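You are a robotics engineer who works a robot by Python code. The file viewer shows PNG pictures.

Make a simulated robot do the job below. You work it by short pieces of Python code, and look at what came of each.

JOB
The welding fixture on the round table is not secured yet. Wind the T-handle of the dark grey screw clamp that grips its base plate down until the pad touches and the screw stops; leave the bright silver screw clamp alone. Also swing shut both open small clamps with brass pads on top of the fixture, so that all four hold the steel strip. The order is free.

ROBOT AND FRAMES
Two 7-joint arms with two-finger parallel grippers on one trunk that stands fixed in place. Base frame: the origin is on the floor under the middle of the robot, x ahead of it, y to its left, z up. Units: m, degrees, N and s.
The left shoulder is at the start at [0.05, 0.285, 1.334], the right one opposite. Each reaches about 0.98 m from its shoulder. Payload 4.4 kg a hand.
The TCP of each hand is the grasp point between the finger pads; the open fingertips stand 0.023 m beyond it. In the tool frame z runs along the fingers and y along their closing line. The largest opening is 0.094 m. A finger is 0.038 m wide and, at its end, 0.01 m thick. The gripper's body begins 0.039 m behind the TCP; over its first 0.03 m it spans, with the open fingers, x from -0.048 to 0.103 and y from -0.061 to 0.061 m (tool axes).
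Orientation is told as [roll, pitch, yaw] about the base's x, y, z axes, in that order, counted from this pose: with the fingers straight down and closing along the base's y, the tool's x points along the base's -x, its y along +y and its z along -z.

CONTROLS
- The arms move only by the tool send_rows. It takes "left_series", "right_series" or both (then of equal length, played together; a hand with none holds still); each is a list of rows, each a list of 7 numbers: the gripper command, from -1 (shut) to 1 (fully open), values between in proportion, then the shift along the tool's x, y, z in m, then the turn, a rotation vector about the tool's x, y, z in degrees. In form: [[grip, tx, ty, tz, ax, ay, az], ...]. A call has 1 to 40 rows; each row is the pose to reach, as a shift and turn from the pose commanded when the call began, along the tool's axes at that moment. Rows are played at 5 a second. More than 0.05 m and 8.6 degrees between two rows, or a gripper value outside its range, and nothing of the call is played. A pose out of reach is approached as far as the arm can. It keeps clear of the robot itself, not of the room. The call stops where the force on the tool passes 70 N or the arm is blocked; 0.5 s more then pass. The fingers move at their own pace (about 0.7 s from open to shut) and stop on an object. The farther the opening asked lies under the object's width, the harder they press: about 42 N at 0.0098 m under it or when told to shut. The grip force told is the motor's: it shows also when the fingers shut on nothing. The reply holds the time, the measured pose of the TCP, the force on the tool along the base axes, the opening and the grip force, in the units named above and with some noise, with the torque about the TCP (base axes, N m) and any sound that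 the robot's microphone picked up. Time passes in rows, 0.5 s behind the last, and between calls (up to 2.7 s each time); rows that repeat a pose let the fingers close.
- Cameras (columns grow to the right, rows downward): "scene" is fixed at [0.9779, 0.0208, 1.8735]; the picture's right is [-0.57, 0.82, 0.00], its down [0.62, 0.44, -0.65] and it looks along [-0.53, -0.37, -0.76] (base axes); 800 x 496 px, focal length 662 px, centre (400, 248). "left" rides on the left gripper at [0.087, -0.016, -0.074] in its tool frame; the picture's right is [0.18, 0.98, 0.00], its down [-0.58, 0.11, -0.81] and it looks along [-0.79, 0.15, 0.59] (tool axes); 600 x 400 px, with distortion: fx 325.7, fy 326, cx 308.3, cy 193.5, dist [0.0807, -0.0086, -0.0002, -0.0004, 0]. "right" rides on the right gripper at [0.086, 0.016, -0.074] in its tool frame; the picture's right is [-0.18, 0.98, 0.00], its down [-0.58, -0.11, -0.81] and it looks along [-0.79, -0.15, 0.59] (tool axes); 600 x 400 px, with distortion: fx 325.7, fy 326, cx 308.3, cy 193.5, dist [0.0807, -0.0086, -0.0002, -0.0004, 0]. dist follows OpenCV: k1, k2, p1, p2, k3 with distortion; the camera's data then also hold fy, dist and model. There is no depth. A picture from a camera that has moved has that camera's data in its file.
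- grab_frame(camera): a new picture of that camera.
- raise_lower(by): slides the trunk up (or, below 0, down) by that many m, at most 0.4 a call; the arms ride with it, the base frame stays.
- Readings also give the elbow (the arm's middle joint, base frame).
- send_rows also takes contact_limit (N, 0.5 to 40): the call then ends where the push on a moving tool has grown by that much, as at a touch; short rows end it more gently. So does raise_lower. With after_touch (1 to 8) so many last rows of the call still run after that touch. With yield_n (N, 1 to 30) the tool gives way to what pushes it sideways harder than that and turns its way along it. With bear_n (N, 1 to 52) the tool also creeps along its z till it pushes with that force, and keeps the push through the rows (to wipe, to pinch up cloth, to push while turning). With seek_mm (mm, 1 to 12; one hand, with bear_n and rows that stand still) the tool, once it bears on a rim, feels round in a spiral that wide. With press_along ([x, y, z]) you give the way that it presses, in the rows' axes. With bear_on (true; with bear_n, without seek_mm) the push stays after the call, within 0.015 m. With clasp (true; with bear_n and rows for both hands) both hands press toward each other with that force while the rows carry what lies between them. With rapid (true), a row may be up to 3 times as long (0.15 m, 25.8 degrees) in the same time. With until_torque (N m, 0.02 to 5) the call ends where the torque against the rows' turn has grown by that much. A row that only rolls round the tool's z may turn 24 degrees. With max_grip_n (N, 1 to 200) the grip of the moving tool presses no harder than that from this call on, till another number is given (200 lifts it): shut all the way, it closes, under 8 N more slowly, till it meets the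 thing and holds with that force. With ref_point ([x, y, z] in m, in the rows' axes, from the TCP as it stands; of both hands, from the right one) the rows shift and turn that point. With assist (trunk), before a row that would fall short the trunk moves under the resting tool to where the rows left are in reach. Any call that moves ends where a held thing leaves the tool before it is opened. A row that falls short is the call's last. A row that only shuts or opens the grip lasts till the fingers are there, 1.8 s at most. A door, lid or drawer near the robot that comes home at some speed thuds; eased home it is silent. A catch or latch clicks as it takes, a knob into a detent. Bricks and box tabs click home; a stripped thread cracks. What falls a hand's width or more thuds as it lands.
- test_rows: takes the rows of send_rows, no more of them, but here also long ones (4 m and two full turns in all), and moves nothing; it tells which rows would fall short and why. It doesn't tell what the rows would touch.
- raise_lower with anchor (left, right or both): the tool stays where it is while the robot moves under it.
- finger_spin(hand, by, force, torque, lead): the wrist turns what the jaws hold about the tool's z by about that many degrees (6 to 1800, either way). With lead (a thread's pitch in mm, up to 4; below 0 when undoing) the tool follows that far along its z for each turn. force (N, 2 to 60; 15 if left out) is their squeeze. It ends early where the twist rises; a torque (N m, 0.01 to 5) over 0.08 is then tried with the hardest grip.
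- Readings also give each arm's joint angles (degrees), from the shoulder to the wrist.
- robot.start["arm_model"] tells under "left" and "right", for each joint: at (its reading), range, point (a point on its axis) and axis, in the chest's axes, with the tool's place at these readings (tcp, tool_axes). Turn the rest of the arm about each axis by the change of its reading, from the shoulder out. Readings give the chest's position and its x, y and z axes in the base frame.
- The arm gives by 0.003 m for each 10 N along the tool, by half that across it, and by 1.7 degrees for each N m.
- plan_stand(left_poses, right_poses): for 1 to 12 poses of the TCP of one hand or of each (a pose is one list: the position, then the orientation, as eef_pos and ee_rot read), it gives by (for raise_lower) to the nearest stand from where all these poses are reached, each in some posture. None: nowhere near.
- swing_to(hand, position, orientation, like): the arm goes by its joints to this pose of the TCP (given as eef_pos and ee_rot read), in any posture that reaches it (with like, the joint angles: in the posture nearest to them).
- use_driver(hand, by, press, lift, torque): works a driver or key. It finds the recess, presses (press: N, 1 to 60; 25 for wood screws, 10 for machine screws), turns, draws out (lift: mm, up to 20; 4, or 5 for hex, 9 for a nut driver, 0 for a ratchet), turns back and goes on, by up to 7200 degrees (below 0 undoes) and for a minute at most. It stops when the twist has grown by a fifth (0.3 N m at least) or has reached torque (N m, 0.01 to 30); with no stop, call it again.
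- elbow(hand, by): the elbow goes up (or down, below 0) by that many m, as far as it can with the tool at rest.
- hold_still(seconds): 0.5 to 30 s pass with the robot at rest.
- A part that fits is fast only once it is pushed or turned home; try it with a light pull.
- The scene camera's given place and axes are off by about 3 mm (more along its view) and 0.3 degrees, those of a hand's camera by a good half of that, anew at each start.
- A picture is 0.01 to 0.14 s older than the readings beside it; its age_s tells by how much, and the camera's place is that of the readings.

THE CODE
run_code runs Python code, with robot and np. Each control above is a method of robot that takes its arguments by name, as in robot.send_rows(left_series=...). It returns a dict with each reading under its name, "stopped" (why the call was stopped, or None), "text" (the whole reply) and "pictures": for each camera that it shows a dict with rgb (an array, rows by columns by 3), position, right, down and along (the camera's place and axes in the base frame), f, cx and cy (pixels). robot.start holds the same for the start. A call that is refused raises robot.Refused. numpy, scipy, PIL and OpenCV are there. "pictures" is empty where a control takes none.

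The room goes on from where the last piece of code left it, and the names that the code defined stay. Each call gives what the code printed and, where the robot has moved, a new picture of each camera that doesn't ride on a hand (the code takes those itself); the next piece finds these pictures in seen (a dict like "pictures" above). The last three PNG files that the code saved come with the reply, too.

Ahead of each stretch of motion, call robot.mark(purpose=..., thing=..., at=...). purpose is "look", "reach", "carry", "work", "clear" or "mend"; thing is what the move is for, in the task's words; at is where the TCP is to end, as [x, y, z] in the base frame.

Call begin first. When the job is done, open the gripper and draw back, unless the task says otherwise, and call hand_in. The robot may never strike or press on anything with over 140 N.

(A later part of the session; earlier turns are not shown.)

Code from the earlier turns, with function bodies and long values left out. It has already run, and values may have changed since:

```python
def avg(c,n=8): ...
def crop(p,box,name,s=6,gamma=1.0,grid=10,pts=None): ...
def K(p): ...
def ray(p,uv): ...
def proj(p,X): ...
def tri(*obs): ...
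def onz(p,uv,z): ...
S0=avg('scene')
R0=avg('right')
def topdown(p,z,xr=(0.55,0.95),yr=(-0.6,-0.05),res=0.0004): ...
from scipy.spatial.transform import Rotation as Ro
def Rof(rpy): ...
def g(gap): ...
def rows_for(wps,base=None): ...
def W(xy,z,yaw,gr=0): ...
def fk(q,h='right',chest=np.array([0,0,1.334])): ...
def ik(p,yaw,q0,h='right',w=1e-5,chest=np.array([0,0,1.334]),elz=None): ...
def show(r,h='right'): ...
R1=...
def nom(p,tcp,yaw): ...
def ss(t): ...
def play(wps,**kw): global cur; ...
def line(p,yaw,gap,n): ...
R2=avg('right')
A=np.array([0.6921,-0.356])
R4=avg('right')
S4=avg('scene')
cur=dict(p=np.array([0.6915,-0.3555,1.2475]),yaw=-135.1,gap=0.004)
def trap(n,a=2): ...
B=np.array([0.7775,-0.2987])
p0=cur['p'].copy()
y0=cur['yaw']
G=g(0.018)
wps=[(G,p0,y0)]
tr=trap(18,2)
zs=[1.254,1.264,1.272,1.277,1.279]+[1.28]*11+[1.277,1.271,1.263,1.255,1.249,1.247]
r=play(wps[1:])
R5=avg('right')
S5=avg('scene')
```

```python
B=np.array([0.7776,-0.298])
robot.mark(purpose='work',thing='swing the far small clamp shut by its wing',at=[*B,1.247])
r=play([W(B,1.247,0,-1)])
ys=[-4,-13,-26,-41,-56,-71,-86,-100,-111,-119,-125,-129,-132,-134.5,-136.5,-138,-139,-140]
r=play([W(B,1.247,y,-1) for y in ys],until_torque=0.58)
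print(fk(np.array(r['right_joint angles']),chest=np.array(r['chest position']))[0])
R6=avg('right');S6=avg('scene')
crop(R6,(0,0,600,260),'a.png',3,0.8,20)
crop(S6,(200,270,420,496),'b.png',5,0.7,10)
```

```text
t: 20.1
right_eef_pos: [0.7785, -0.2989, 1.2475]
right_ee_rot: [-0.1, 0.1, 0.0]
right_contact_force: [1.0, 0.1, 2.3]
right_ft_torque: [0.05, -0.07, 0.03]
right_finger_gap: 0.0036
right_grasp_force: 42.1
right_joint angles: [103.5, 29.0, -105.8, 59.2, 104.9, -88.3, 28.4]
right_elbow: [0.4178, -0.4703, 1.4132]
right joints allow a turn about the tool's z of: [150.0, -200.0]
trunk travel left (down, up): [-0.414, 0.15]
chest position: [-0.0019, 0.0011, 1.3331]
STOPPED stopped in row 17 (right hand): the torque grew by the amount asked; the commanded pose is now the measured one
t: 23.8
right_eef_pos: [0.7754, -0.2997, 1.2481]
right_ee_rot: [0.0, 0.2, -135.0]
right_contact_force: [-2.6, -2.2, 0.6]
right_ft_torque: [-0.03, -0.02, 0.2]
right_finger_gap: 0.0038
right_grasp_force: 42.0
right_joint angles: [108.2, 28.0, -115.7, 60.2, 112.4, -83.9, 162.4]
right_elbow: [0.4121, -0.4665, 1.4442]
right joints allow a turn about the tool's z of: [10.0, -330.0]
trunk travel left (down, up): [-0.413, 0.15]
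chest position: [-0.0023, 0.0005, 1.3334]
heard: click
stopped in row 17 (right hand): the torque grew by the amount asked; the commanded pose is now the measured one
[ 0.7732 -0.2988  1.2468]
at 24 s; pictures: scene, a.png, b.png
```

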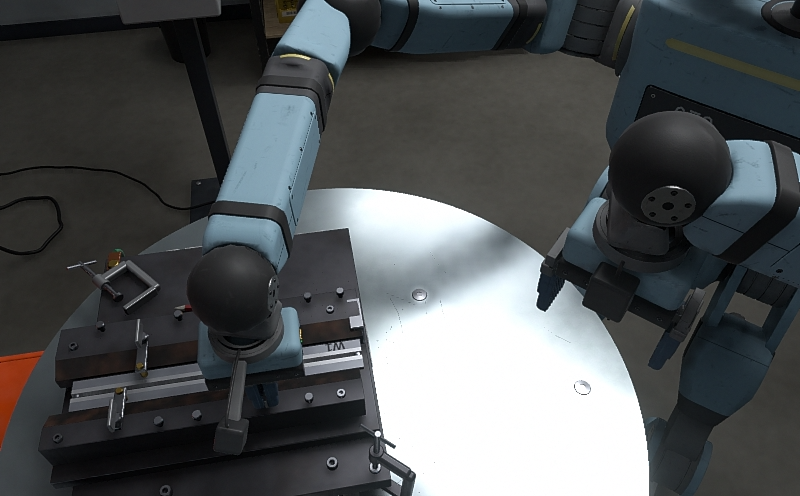

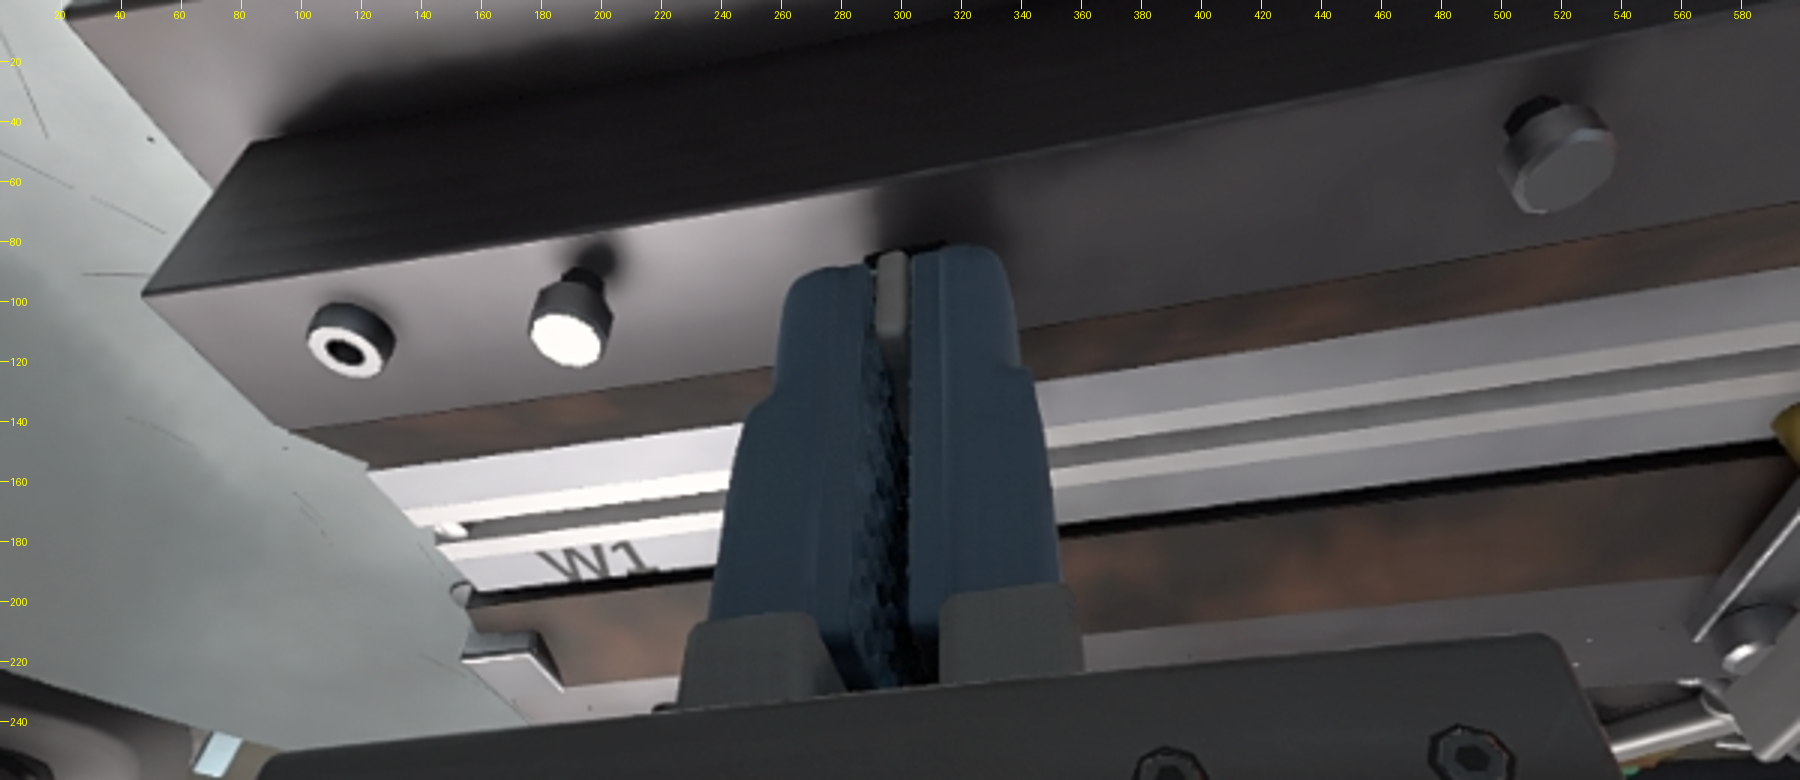

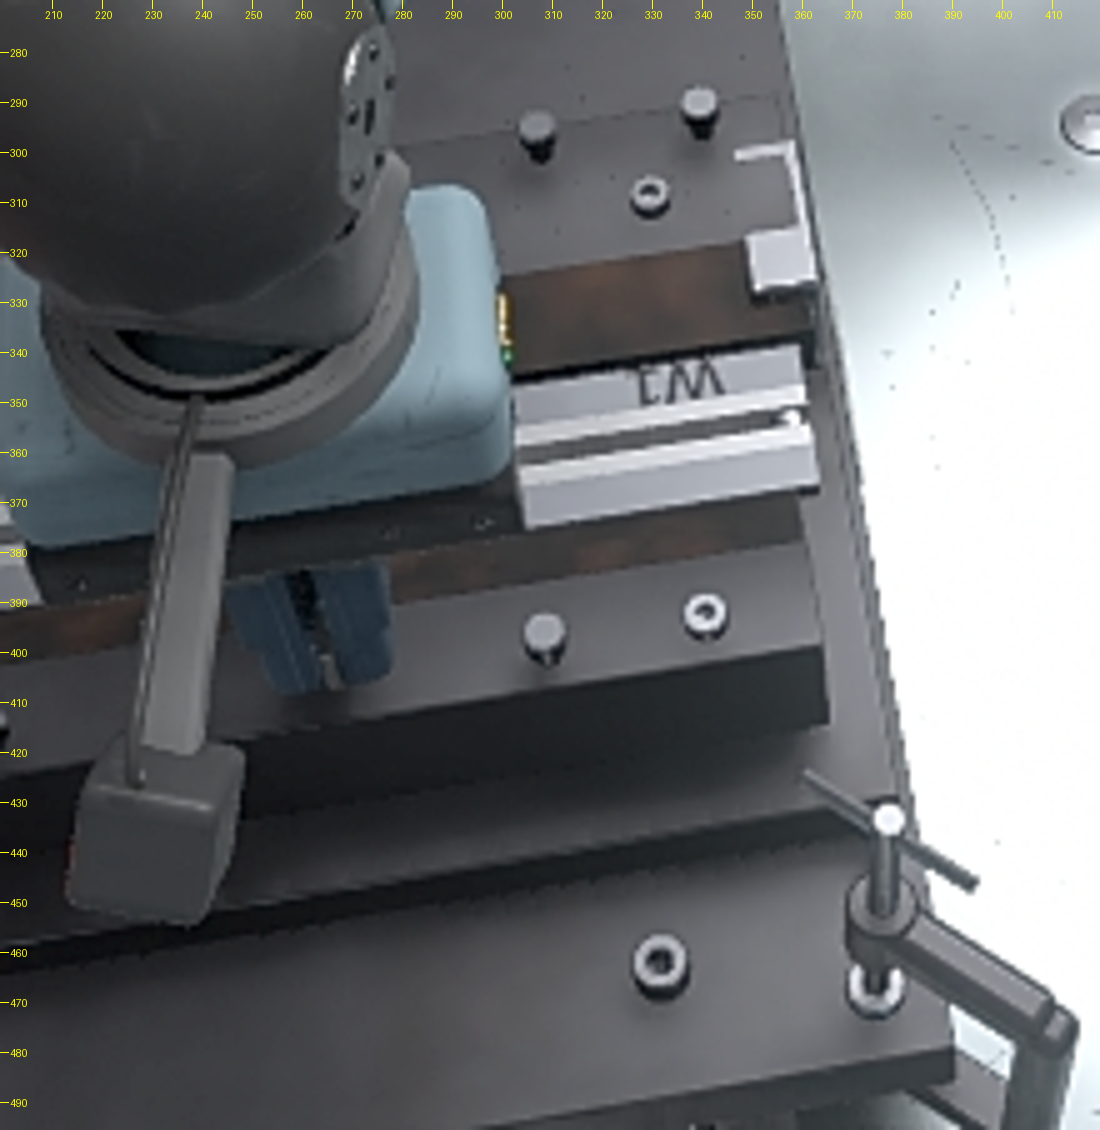

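```python
cur=dict(p=np.array([0.776,-0.2993,1.2475]),yaw=-135.0,gap=0.004)
p0=cur['p'].copy();y0=cur['yaw']
tgt=np.array([0.753,-0.178])
tr=trap(29,2)
zs=[1.254,1.264,1.273,1.280,1.285,1.289,1.292,1.294]+[1.295]*22
wps=[]
for i,z in enumerate(zs):
    yaw=y0+(90-y0)*(0 if i<1 else tr[i-1])
    xy=p0[:2]+(tgt-p0[:2])*ss((i-1)/28)
    wps.append((g(0.018 if i<10 else 0.036),[*xy,z],yaw))
print(np.abs(np.diff([w[2] for w in wps])).max())
t=robot.test_rows(right_series=rows_for(wps))['text'];print(t)
if 'every row' in t:
    robot.mark(purpose='clear',thing='far small clamp, now shut',at=[p0[0],p0[1],1.27])
    r=play([(g(0.018),p0,y0)])
    robot.mark(purpose='reach',thing='T-handle of the dark grey screw clamp',at=[0.753,-0.165,1.25])
    r=play(wps)
    print(fk(np.array(r['right_joint angles']),chest=np.array(r['chest position']))[0])
    R7=avg('right');S7=avg('scene')
    crop(R7,(0,0,600,260),'a.png',3,0.8,20)
    crop(R7,(240,0,380,160),'b.png',7,0.8,10)
```

```text
8.333333333333343
every row is in reach
t: 24.6
right_eef_pos: [0.7761, -0.3002, 1.247]
right_ee_rot: [0.0, 0.2, -135.1]
right_contact_force: [0.6, 0.0, -0.3]
right_mean force: [-0.68, -0.81, 0.65]
right_ft_torque: [-0.02, -0.03, 0.0]
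right_finger_gap: 0.0179
right_grasp_force: 0.1
right_joint angles: [108.1, 27.9, -115.7, 59.9, 112.4, -83.9, 162.3]
right_elbow: [0.4172, -0.4674, 1.4448]
right joints allow a turn about the tool's z of: [10.0, -330.0]
trunk travel left (down, up): [-0.413, 0.15]
chest position: [-0.0019, 0.0007, 1.3334]
t: 30.9
right_eef_pos: [0.755, -0.1772, 1.2942]
right_ee_rot: [0.2, -0.2, 90.0]
right_contact_force: [0.1, -0.4, -0.7]
right_ft_torque: [0.0, -0.02, 0.0]
right_finger_gap: 0.0358
right_grasp_force: 0.0
right_joint angles: [103.5, 21.5, -97.2, 62.1, 102.3, -94.0, -49.7]
right_elbow: [0.44, -0.4209, 1.4247]
right joints allow a turn about the tool's z of: [230.0, -120.0]
trunk travel left (down, up): [-0.413, 0.15]
chest position: [0.0003, 0.0005, 1.3349]
[ 0.7547 -0.1769  1.295 ]
at 31 s; pictures: scene, a.png, b.png
```

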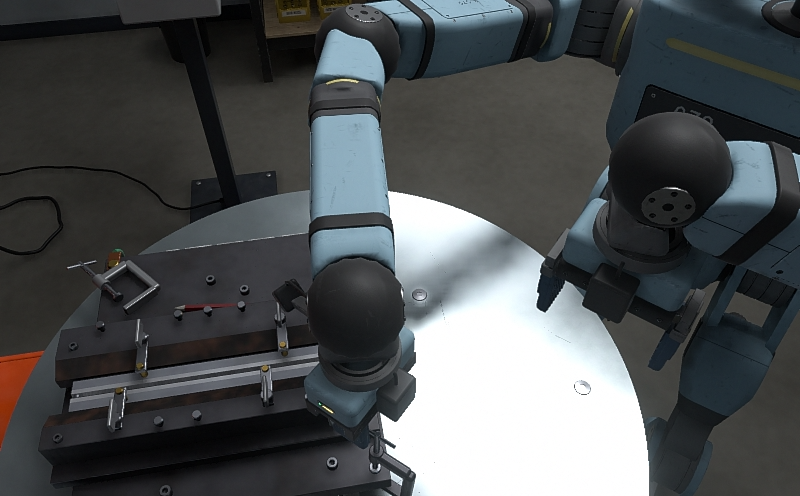

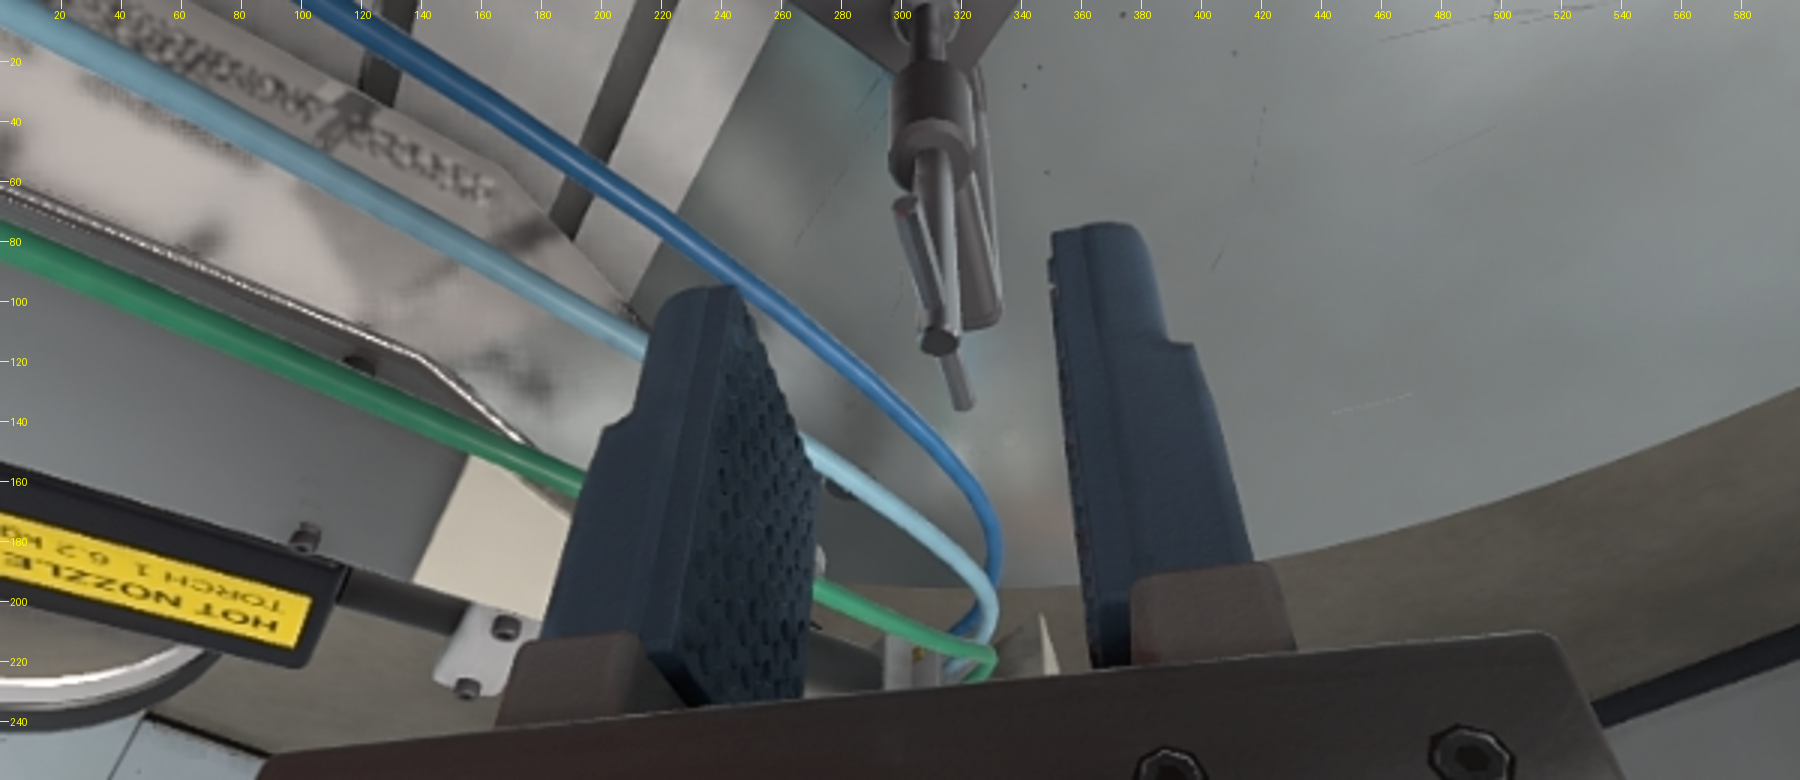

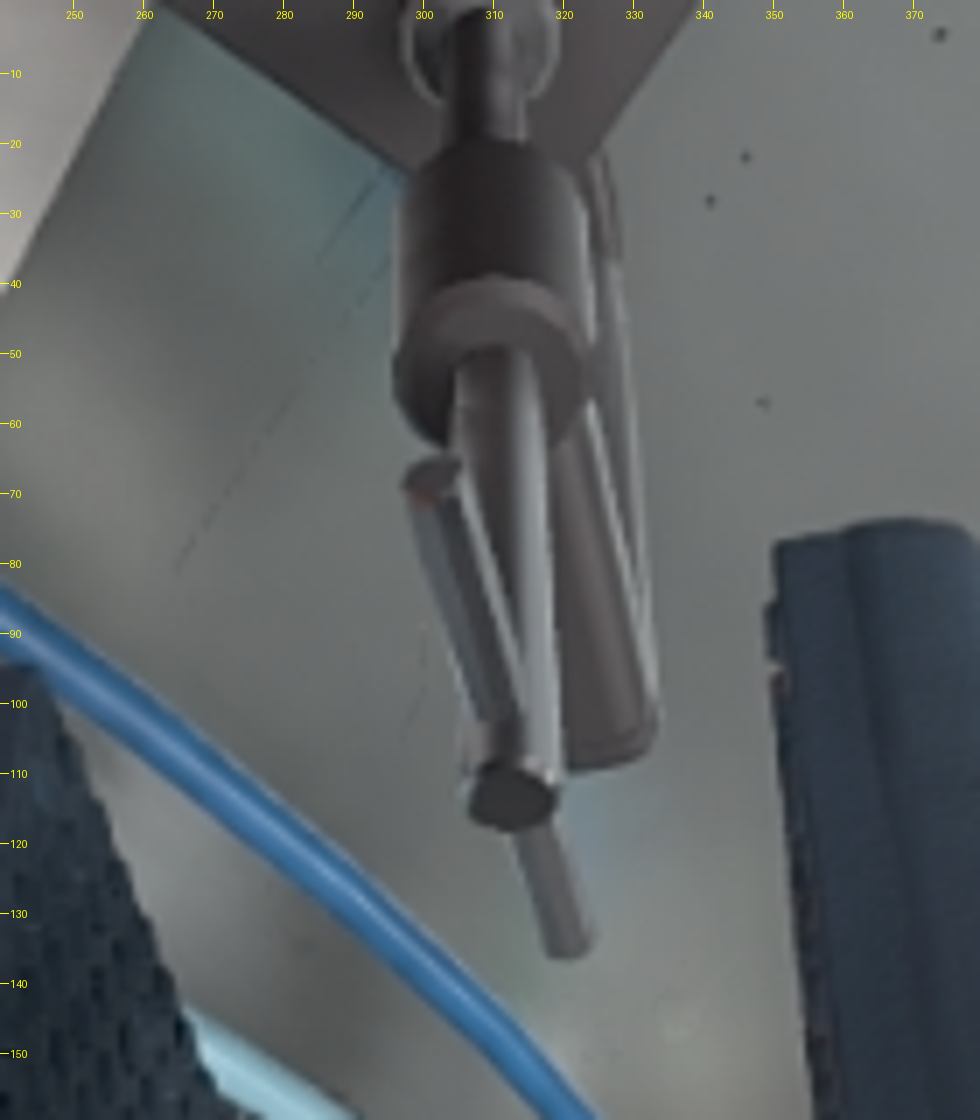

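```python
print(R7['position']-Rof([0,0,90])@np.array([0.086,0.016,-0.074]))
R7n=nom(R7,[0.7542,-0.1776,1.2948],90)
for RR in [R7,R7n]:
    print('top',tri((S0,(377.2,433.3)),(RR,(312.5,113.3))))
    print('boss',tri((S0,(376,450.5)),(RR,(309.5,51.8))),tri((S0,(376,450.5)),(RR,(309.5,51.8)),(R0,(588,53.5))))
    print('pad',tri((S0,(374.5,466.5)),(RR,(308,4.5))),tri((S0,(374.5,466.5)),(RR,(308,4.5)),(R0,(566,33.5)),(R1,(571,11))))
    print('bar1',tri((S0,(360,425)),(RR,(301.2,68))),'bar2',tri((S0,(394.5,446.7)),(RR,(320.7,134))))
print('plate corner',tri((S0,(390.3,478.8)),(R0,(585,26.3))))
crop(S7,(220,290,330,420),'a.png',8,0.7,10)
```

```text
[ 0.7526 -0.178   1.2962]
top (array([ 0.7537, -0.1633,  1.2485]), [0.0006, 0.0006])
boss (array([ 0.754 , -0.1665,  1.2028]), [0.0003, 0.0003]) (array([ 0.7544, -0.1675,  1.202 ]), [0.0007, 0.0015, 0.0022])
pad (array([ 0.7544, -0.1695,  1.1571]), [0.0006, 0.0006]) (array([ 0.7549, -0.1709,  1.1557]), [0.0009, 0.0024, 0.002, 0.0015])
bar1 (array([ 0.7549, -0.1843,  1.2439]), [0.0007, 0.0007]) bar2 (array([ 0.7528, -0.1429,  1.2414]), [0.0006, 0.0006])
top (array([ 0.7545, -0.1636,  1.2484]), [0.0001, 0.0001])
boss (array([ 0.7548, -0.1667,  1.2031]), [0.0004, 0.0004]) (array([ 0.7549, -0.1675,  1.2019]), [0.0011, 0.0011, 0.0019])
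pad (array([ 0.7552, -0.1697,  1.1577]), [0.0001, 0.0001]) (array([ 0.7554, -0.1708,  1.1555]), [0.0012, 0.002, 0.0017, 0.0015])
bar1 (array([ 0.7556, -0.1845,  1.2441]), [0.0001, 0.0001]) bar2 (array([ 0.7535, -0.1431,  1.2412]), [0.0002, 0.0002])
plate corner (array([ 0.7548, -0.15  ,  1.1499]), [0.0013, 0.0013])
at 31 s; pictures: a.png
```

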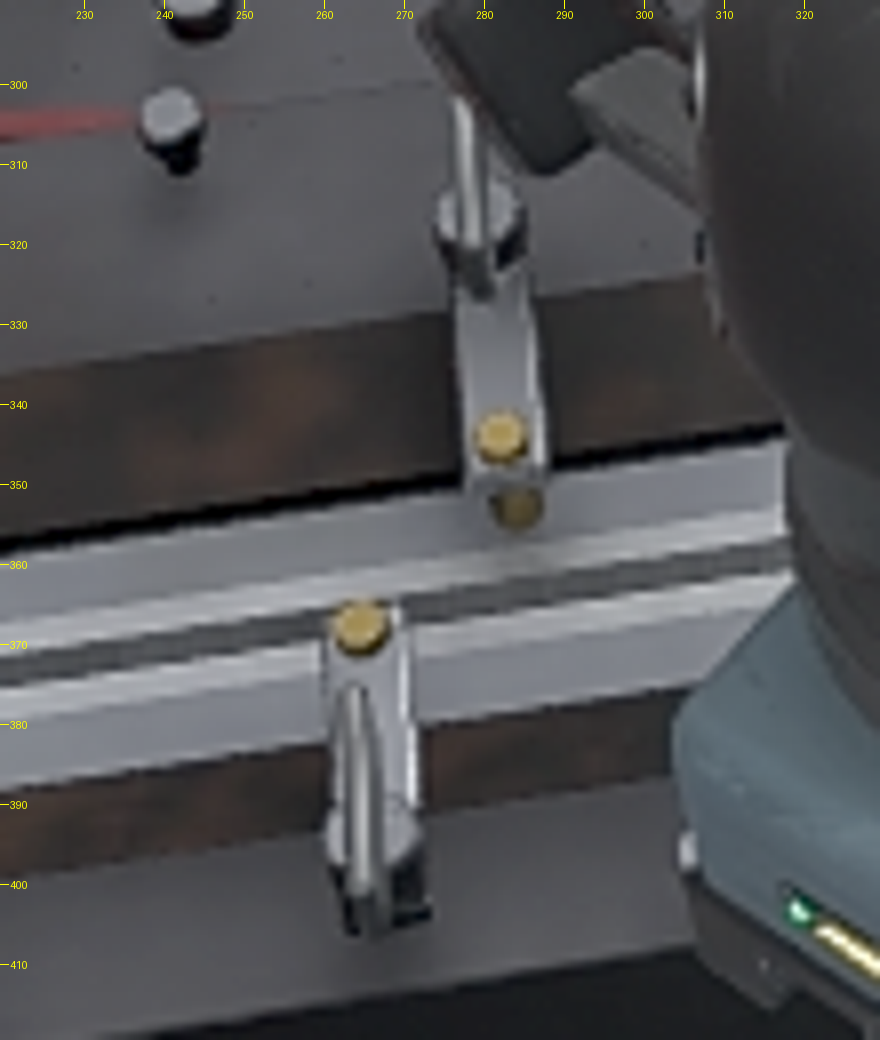

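```python
def Rax(a,yaw):
    a=np.array(a,float);a/=np.linalg.norm(a)
    v=np.cross([0,0,1.],a);s=np.linalg.norm(v)
    Rt=np.eye(3) if s<1e-9 else Ro.from_rotvec(v/s*np.arcsin(s)).as_matrix()
    return Rt@Rof([0,0,yaw])
C=dict(p=np.array([0.7542,-0.1776,1.2948]),R=Rof([0.1,-0.1,90]))
def rows2(wps):
    return [[float(gr),*map(float,C['R'].T@(np.array(p)-C['p'])),*map(float,Ro.from_matrix(C['R'].T@R).as_rotvec(degrees=True))] for gr,p,R in wps]
def play2(wps,**kw):
    global C
    r=robot.send_rows(right_series=rows2(wps),**kw)
    if r['stopped'] is None: C=dict(p=np.array(wps[-1][1],float),R=wps[-1][2])
    else:
        print('STOPPED');C=dict(p=np.array(r['right_eef_pos']),R=Rof(r['right_ee_rot']))
    print('\n'.join(l for l in r['text'].split('\n') if not l.startswith(('left_','chest','trunk','right_elbow'))));return r
ax=np.array([-0.005,0.068,1.]);ax/=np.linalg.norm(ax)
top=np.array([0.7545,-0.1636,1.2484])
tcp=top+0.007*ax
n=7;wps=[]
for i in range(n):
    t=(i+1)/n
    p=C['p']+(tcp-C['p'])*np.array([ss(t*1.5),ss(t*1.5),ss(t)])
    wps.append((g(0.02),p,Rax(np.array([0,0,1])*(1-ss(t*1.3))+ax*ss(t*1.3),90+3*ss(t*1.3))))
tw=wps+[(-1,tcp,Rax(ax,y)) for y in [45,0,-45,-95]]+[(g(0.058),tcp,Rax(ax,y)) for y in [-45,0,45,93]]
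t=robot.test_rows(right_series=rows2(tw))['text'];print(t)
if 'every row' in t:
    robot.mark(purpose='reach',thing='T-handle of the dark grey screw clamp',at=tcp.tolist())
    r=play2(wps)
    R8=avg('right');S8=avg('scene')
    def nom2(p):
        q=dict(p);q['position']=C['p']+C['R']@np.array([0.086,0.016,-0.074]);return q
    R8n=nom2(R8)
    crop(R8,(200,0,420,240),'a.png',5,0.8,10,pts=proj(R8n,[top,[0.7548,-0.1667,1.2031],[0.7556,-0.1845,1.2441],[0.7535,-0.1431,1.2412],[0.7552,-0.1697,1.1577]]))
    crop(S8,(310,400,440,496),'b.png',10,0.7,10)
```

```text
right hand would fall short: row 11, 12 (row 11: joint 7 at its end (1 is at the shoulder); short by 0.0 m and 50.0 degrees; another posture of the arm reaches the last pose; with assist the robot looks for a place from which the rows are in reach)
at 31 s; pictures: scene
```

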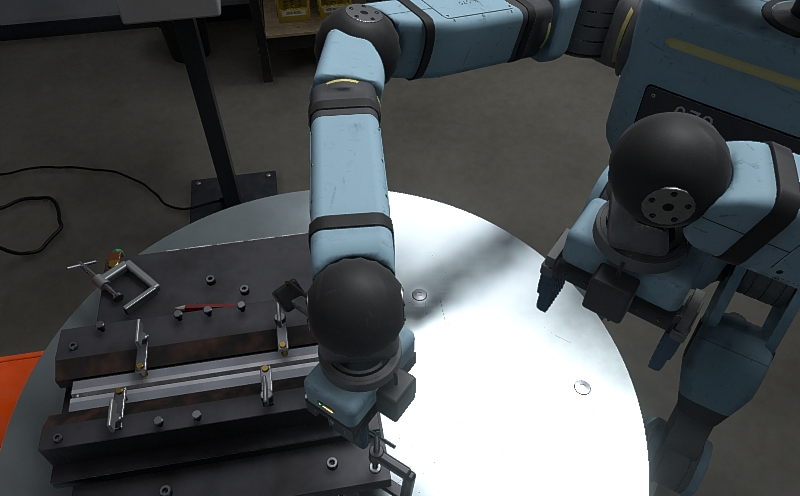

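```python
def rows2(wps):
    out=[];prev=np.zeros(3)
    for gr,p,R in wps:
        v=Ro.from_matrix(C['R'].T@R).as_rotvec(degrees=True);a=np.linalg.norm(v)
        if a>1e-6:
            v2=v-360*v/a
            if np.linalg.norm(v2-prev)<np.linalg.norm(v-prev): v=v2
        prev=v
        out.append([float(gr),*map(float,C['R'].T@(np.array(p)-C['p'])),*map(float,v)])
    return out
t=robot.test_rows(right_series=rows2(tw))['text'];print(t)
def nom2(p):
    q=dict(p);q['position']=C['p']+C['R']@np.array([0.086,0.016,-0.074]);return q
if 'every row' in t:
    robot.mark(purpose='reach',thing='T-handle of the dark grey screw clamp',at=tcp.tolist())
    r=play2(wps)
    R8=avg('right');S8=avg('scene')
    R8n=nom2(R8)
    crop(R8,(200,0,420,240),'a.png',5,0.8,10,pts=proj(R8n,[top,[0.7548,-0.1667,1.2031],[0.7556,-0.1845,1.2441],[0.7535,-0.1431,1.2412],[0.7552,-0.1697,1.1577]]))
    crop(S8,(310,400,440,496),'b.png',10,0.7,10)
```

```text
every row is in reach
t: 32.6
right_eef_pos: [0.7543, -0.1638, 1.2552]
right_ee_rot: [-0.1, 4.0, 92.6]
right_contact_force: [0.4, 0.1, -0.2]
right_ft_torque: [0.01, 0.0, 0.0]
right_finger_gap: 0.0199
right_grasp_force: 0.1
right_joint angles: [102.1, 19.6, -100.5, 63.0, 100.0, -92.0, -50.4]
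right joints allow a turn about the tool's z of: [220.0, -120.0]
at 33 s; pictures: scene, a.png, b.png
```

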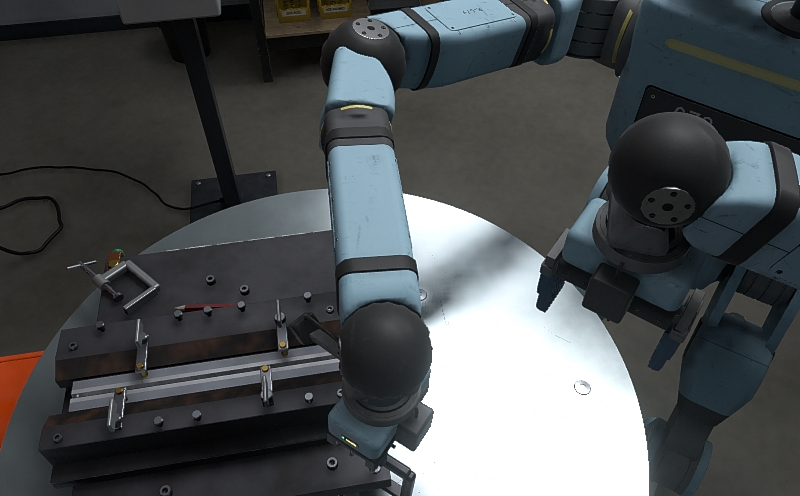

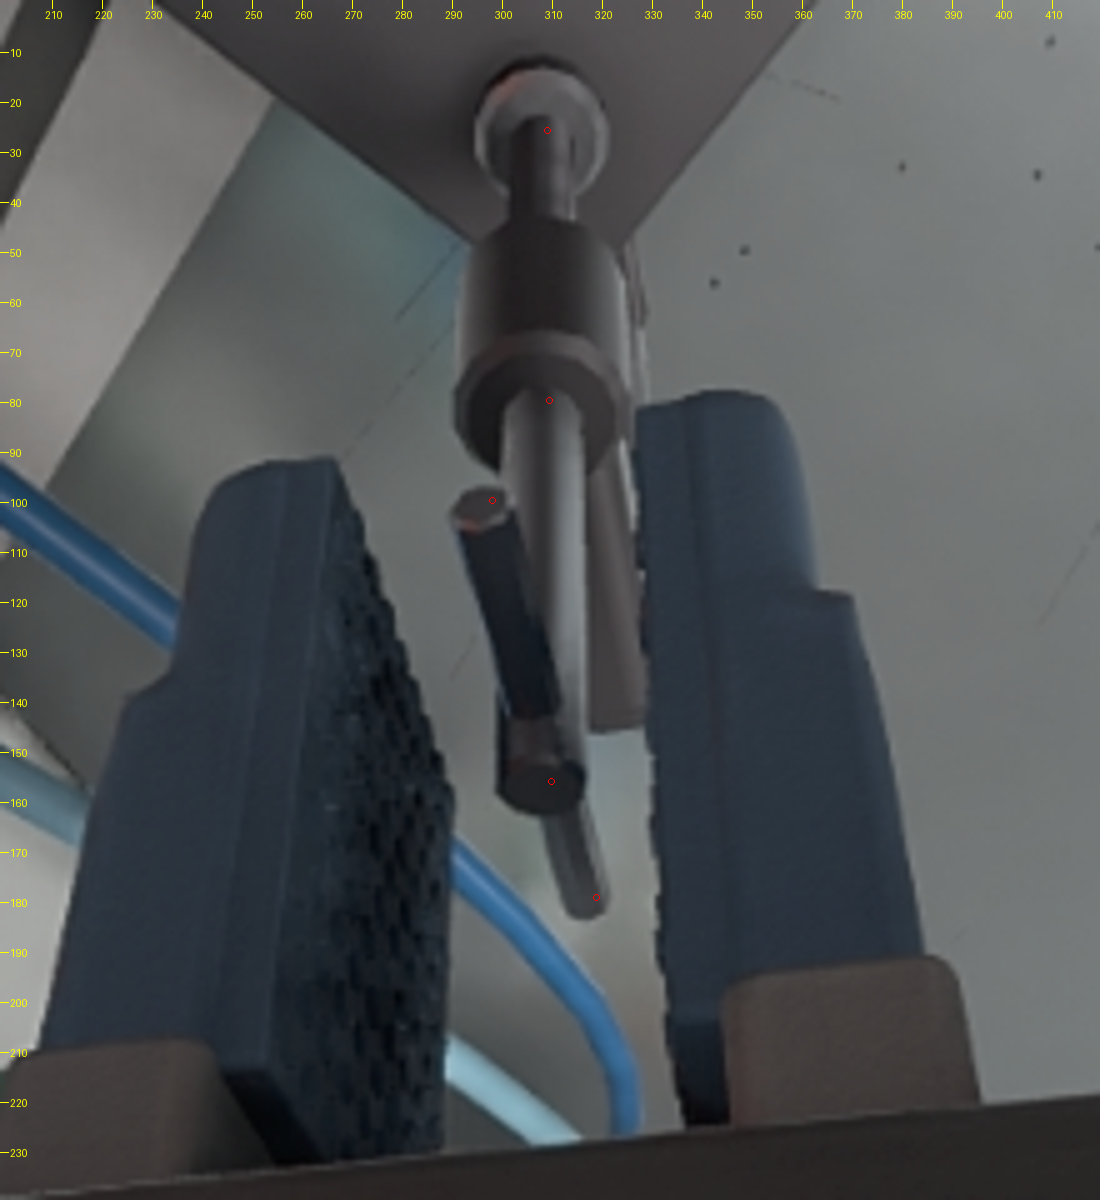

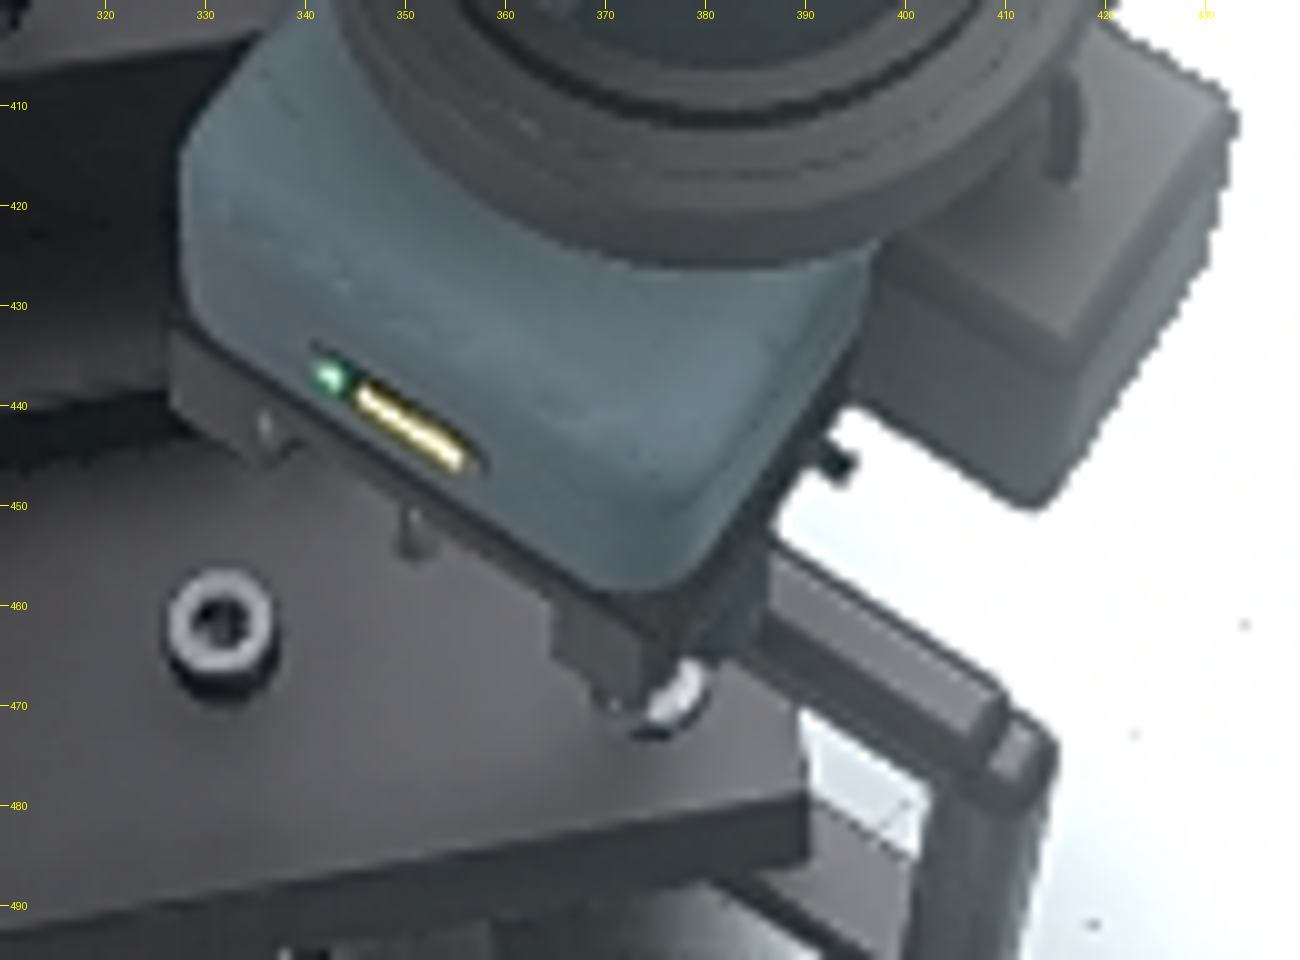

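```python
robot.mark(purpose='work',thing='wind down the T-handle of the dark grey screw clamp',at=tcp.tolist())
r=play2([(-1,tcp,Rax(ax,93))])
tr=trap(12,2)
r=play2([(-1,tcp,Rax(ax,93-184*t)) for t in tr],until_torque=0.5)
R9=avg('right');S9=avg('scene')
R9n=nom2(R9)
crop(R9,(200,0,420,240),'a.png',5,0.8,10,pts=proj(R9n,[top,[0.7548,-0.1667,1.2031],[0.7552,-0.1697,1.1577]]))
crop(S9,(310,400,440,496),'b.png',10,0.7,10)
```

```text
t: 33.4
right_eef_pos: [0.7528, -0.1657, 1.2563]
right_ee_rot: [-0.1, 4.0, 92.6]
right_contact_force: [0.1, -0.7, 0.9]
right_mean force: [-0.02, -0.28, 0.28]
right_ft_torque: [-0.05, 0.07, -0.02]
right_finger_gap: 0.0055
right_grasp_force: 42.2
right_joint angles: [102.2, 19.7, -100.5, 63.1, 100.0, -92.1, -50.4]
right joints allow a turn about the tool's z of: [220.0, -120.0]
t: 36.2
right_eef_pos: [0.7535, -0.1657, 1.2546]
right_ee_rot: [0.3, -3.7, -91.3]
right_contact_force: [-0.2, -3.3, 0.3]
right_ft_torque: [0.24, 0.09, 0.05]
right_finger_gap: 0.0055
right_grasp_force: 42.1
right_joint angles: [107.3, 18.4, -110.6, 63.0, 108.6, -86.9, 132.1]
right joints allow a turn about the tool's z of: [40.0, -300.0]
at 36 s; pictures: scene, a.png, b.png
```

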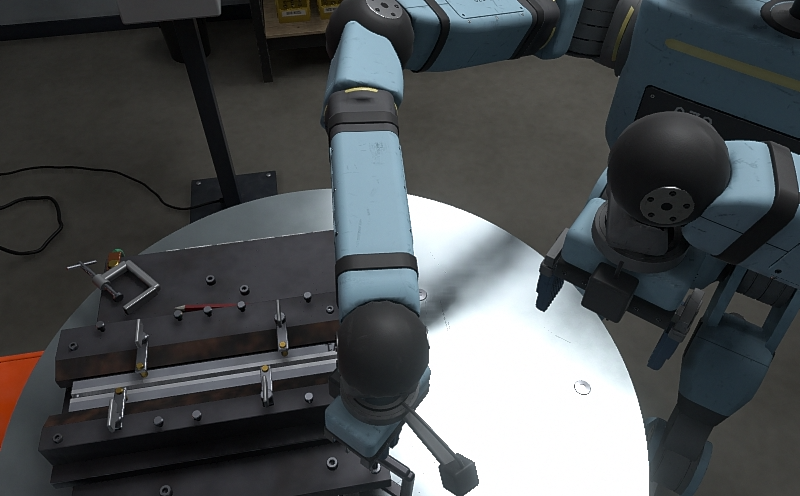

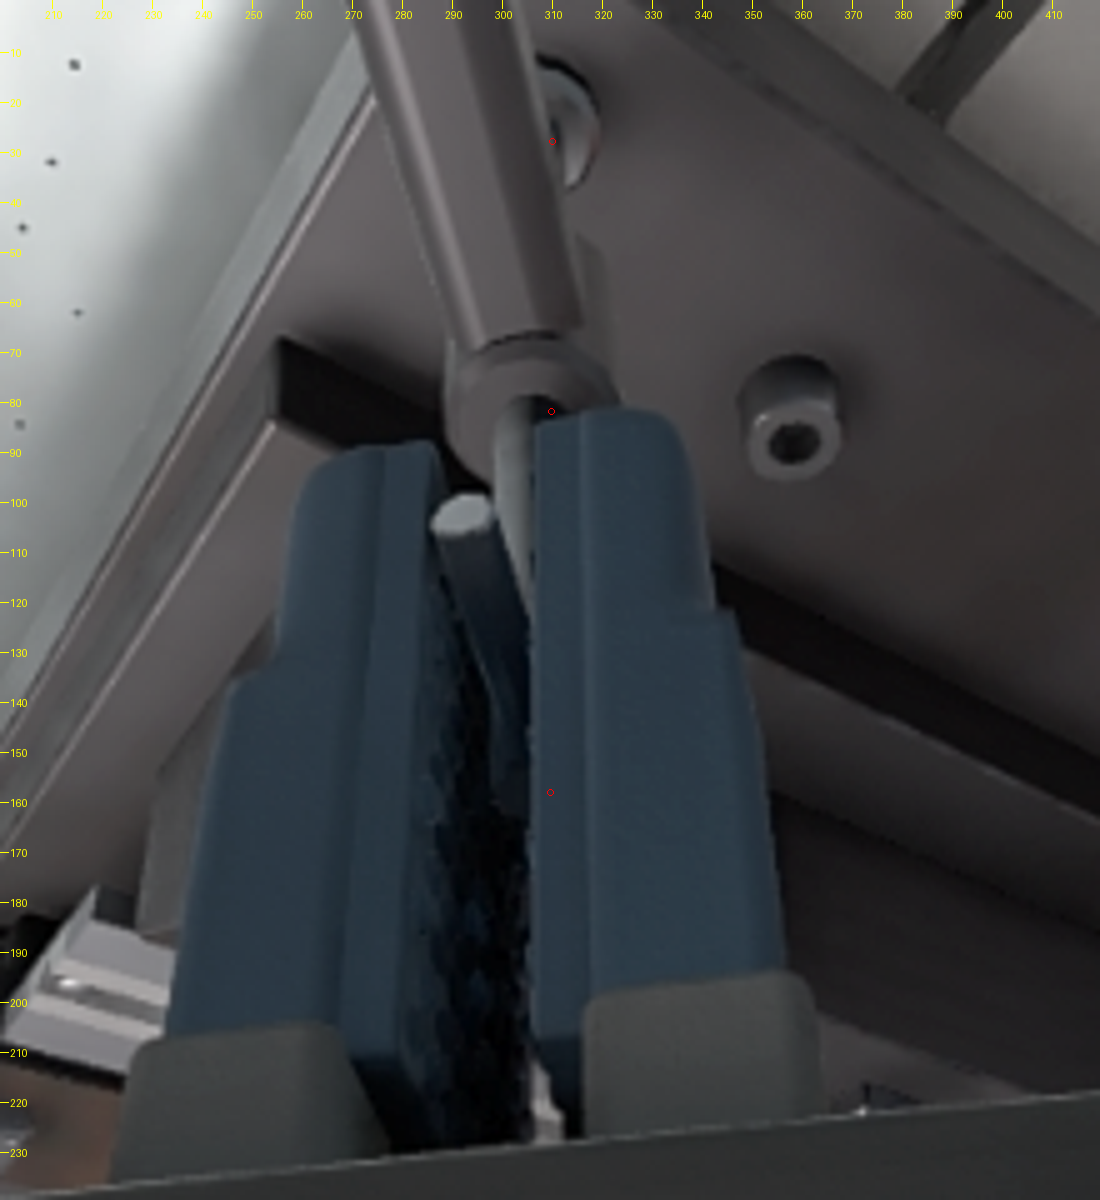

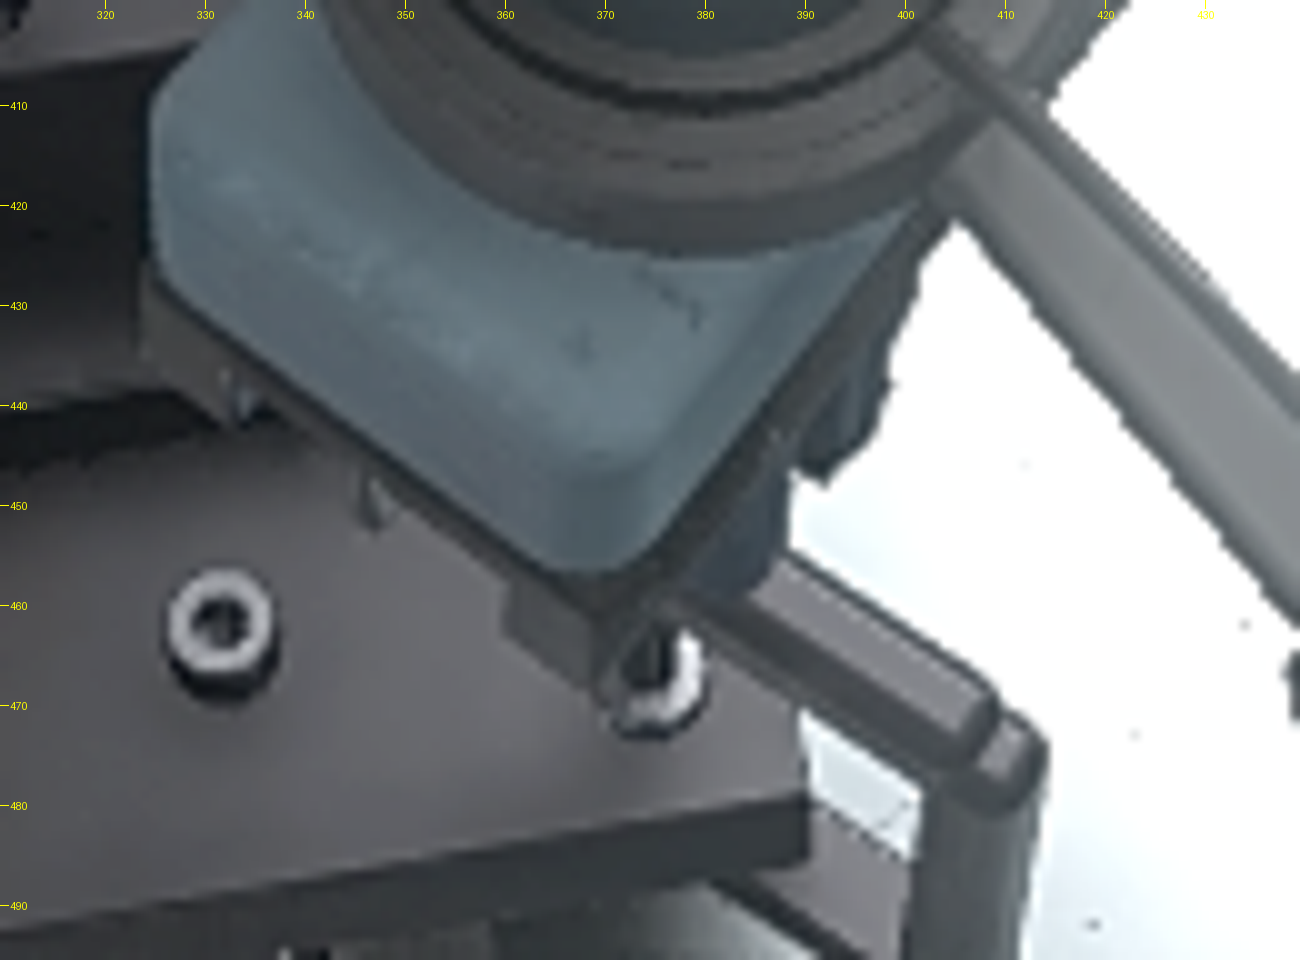

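```python
def rollback(y_from,y_to):
    G=g(0.056)
    w=[(g(0.04),tcp,Rax(ax,y_from))]
    tr=trap(10,2)
    w+=[(G,tcp,Rax(ax,y_from+(y_to-y_from)*t)) for t in tr]
    return play2(w)
robot.mark(purpose='reach',thing='T-handle of the dark grey screw clamp, for the next half turn',at=tcp.tolist())
r=rollback(-91,91)
R10=avg('right');S10=avg('scene')
crop(R10,(200,0,420,240),'a.png',5,0.8,10,pts=proj(nom2(R10),[top,[0.7548,-0.1667,1.2031],[0.7552,-0.1697,1.1577]]))
crop(S10,(310,400,440,496),'b.png',10,0.7,10)
```

```text
t: 39.3
right_eef_pos: [0.7532, -0.1637, 1.2551]
right_ee_rot: [-0.1, 3.8, 91.2]
right_contact_force: [-0.2, 0.3, 0.7]
right_ft_torque: [-0.03, -0.03, -0.01]
right_finger_gap: 0.0558
right_grasp_force: 0.1
right_joint angles: [101.7, 19.7, -99.7, 63.0, 99.4, -92.4, -48.9]
right joints allow a turn about the tool's z of: [220.0, -120.0]
at 39 s; pictures: scene, a.png, b.png
```

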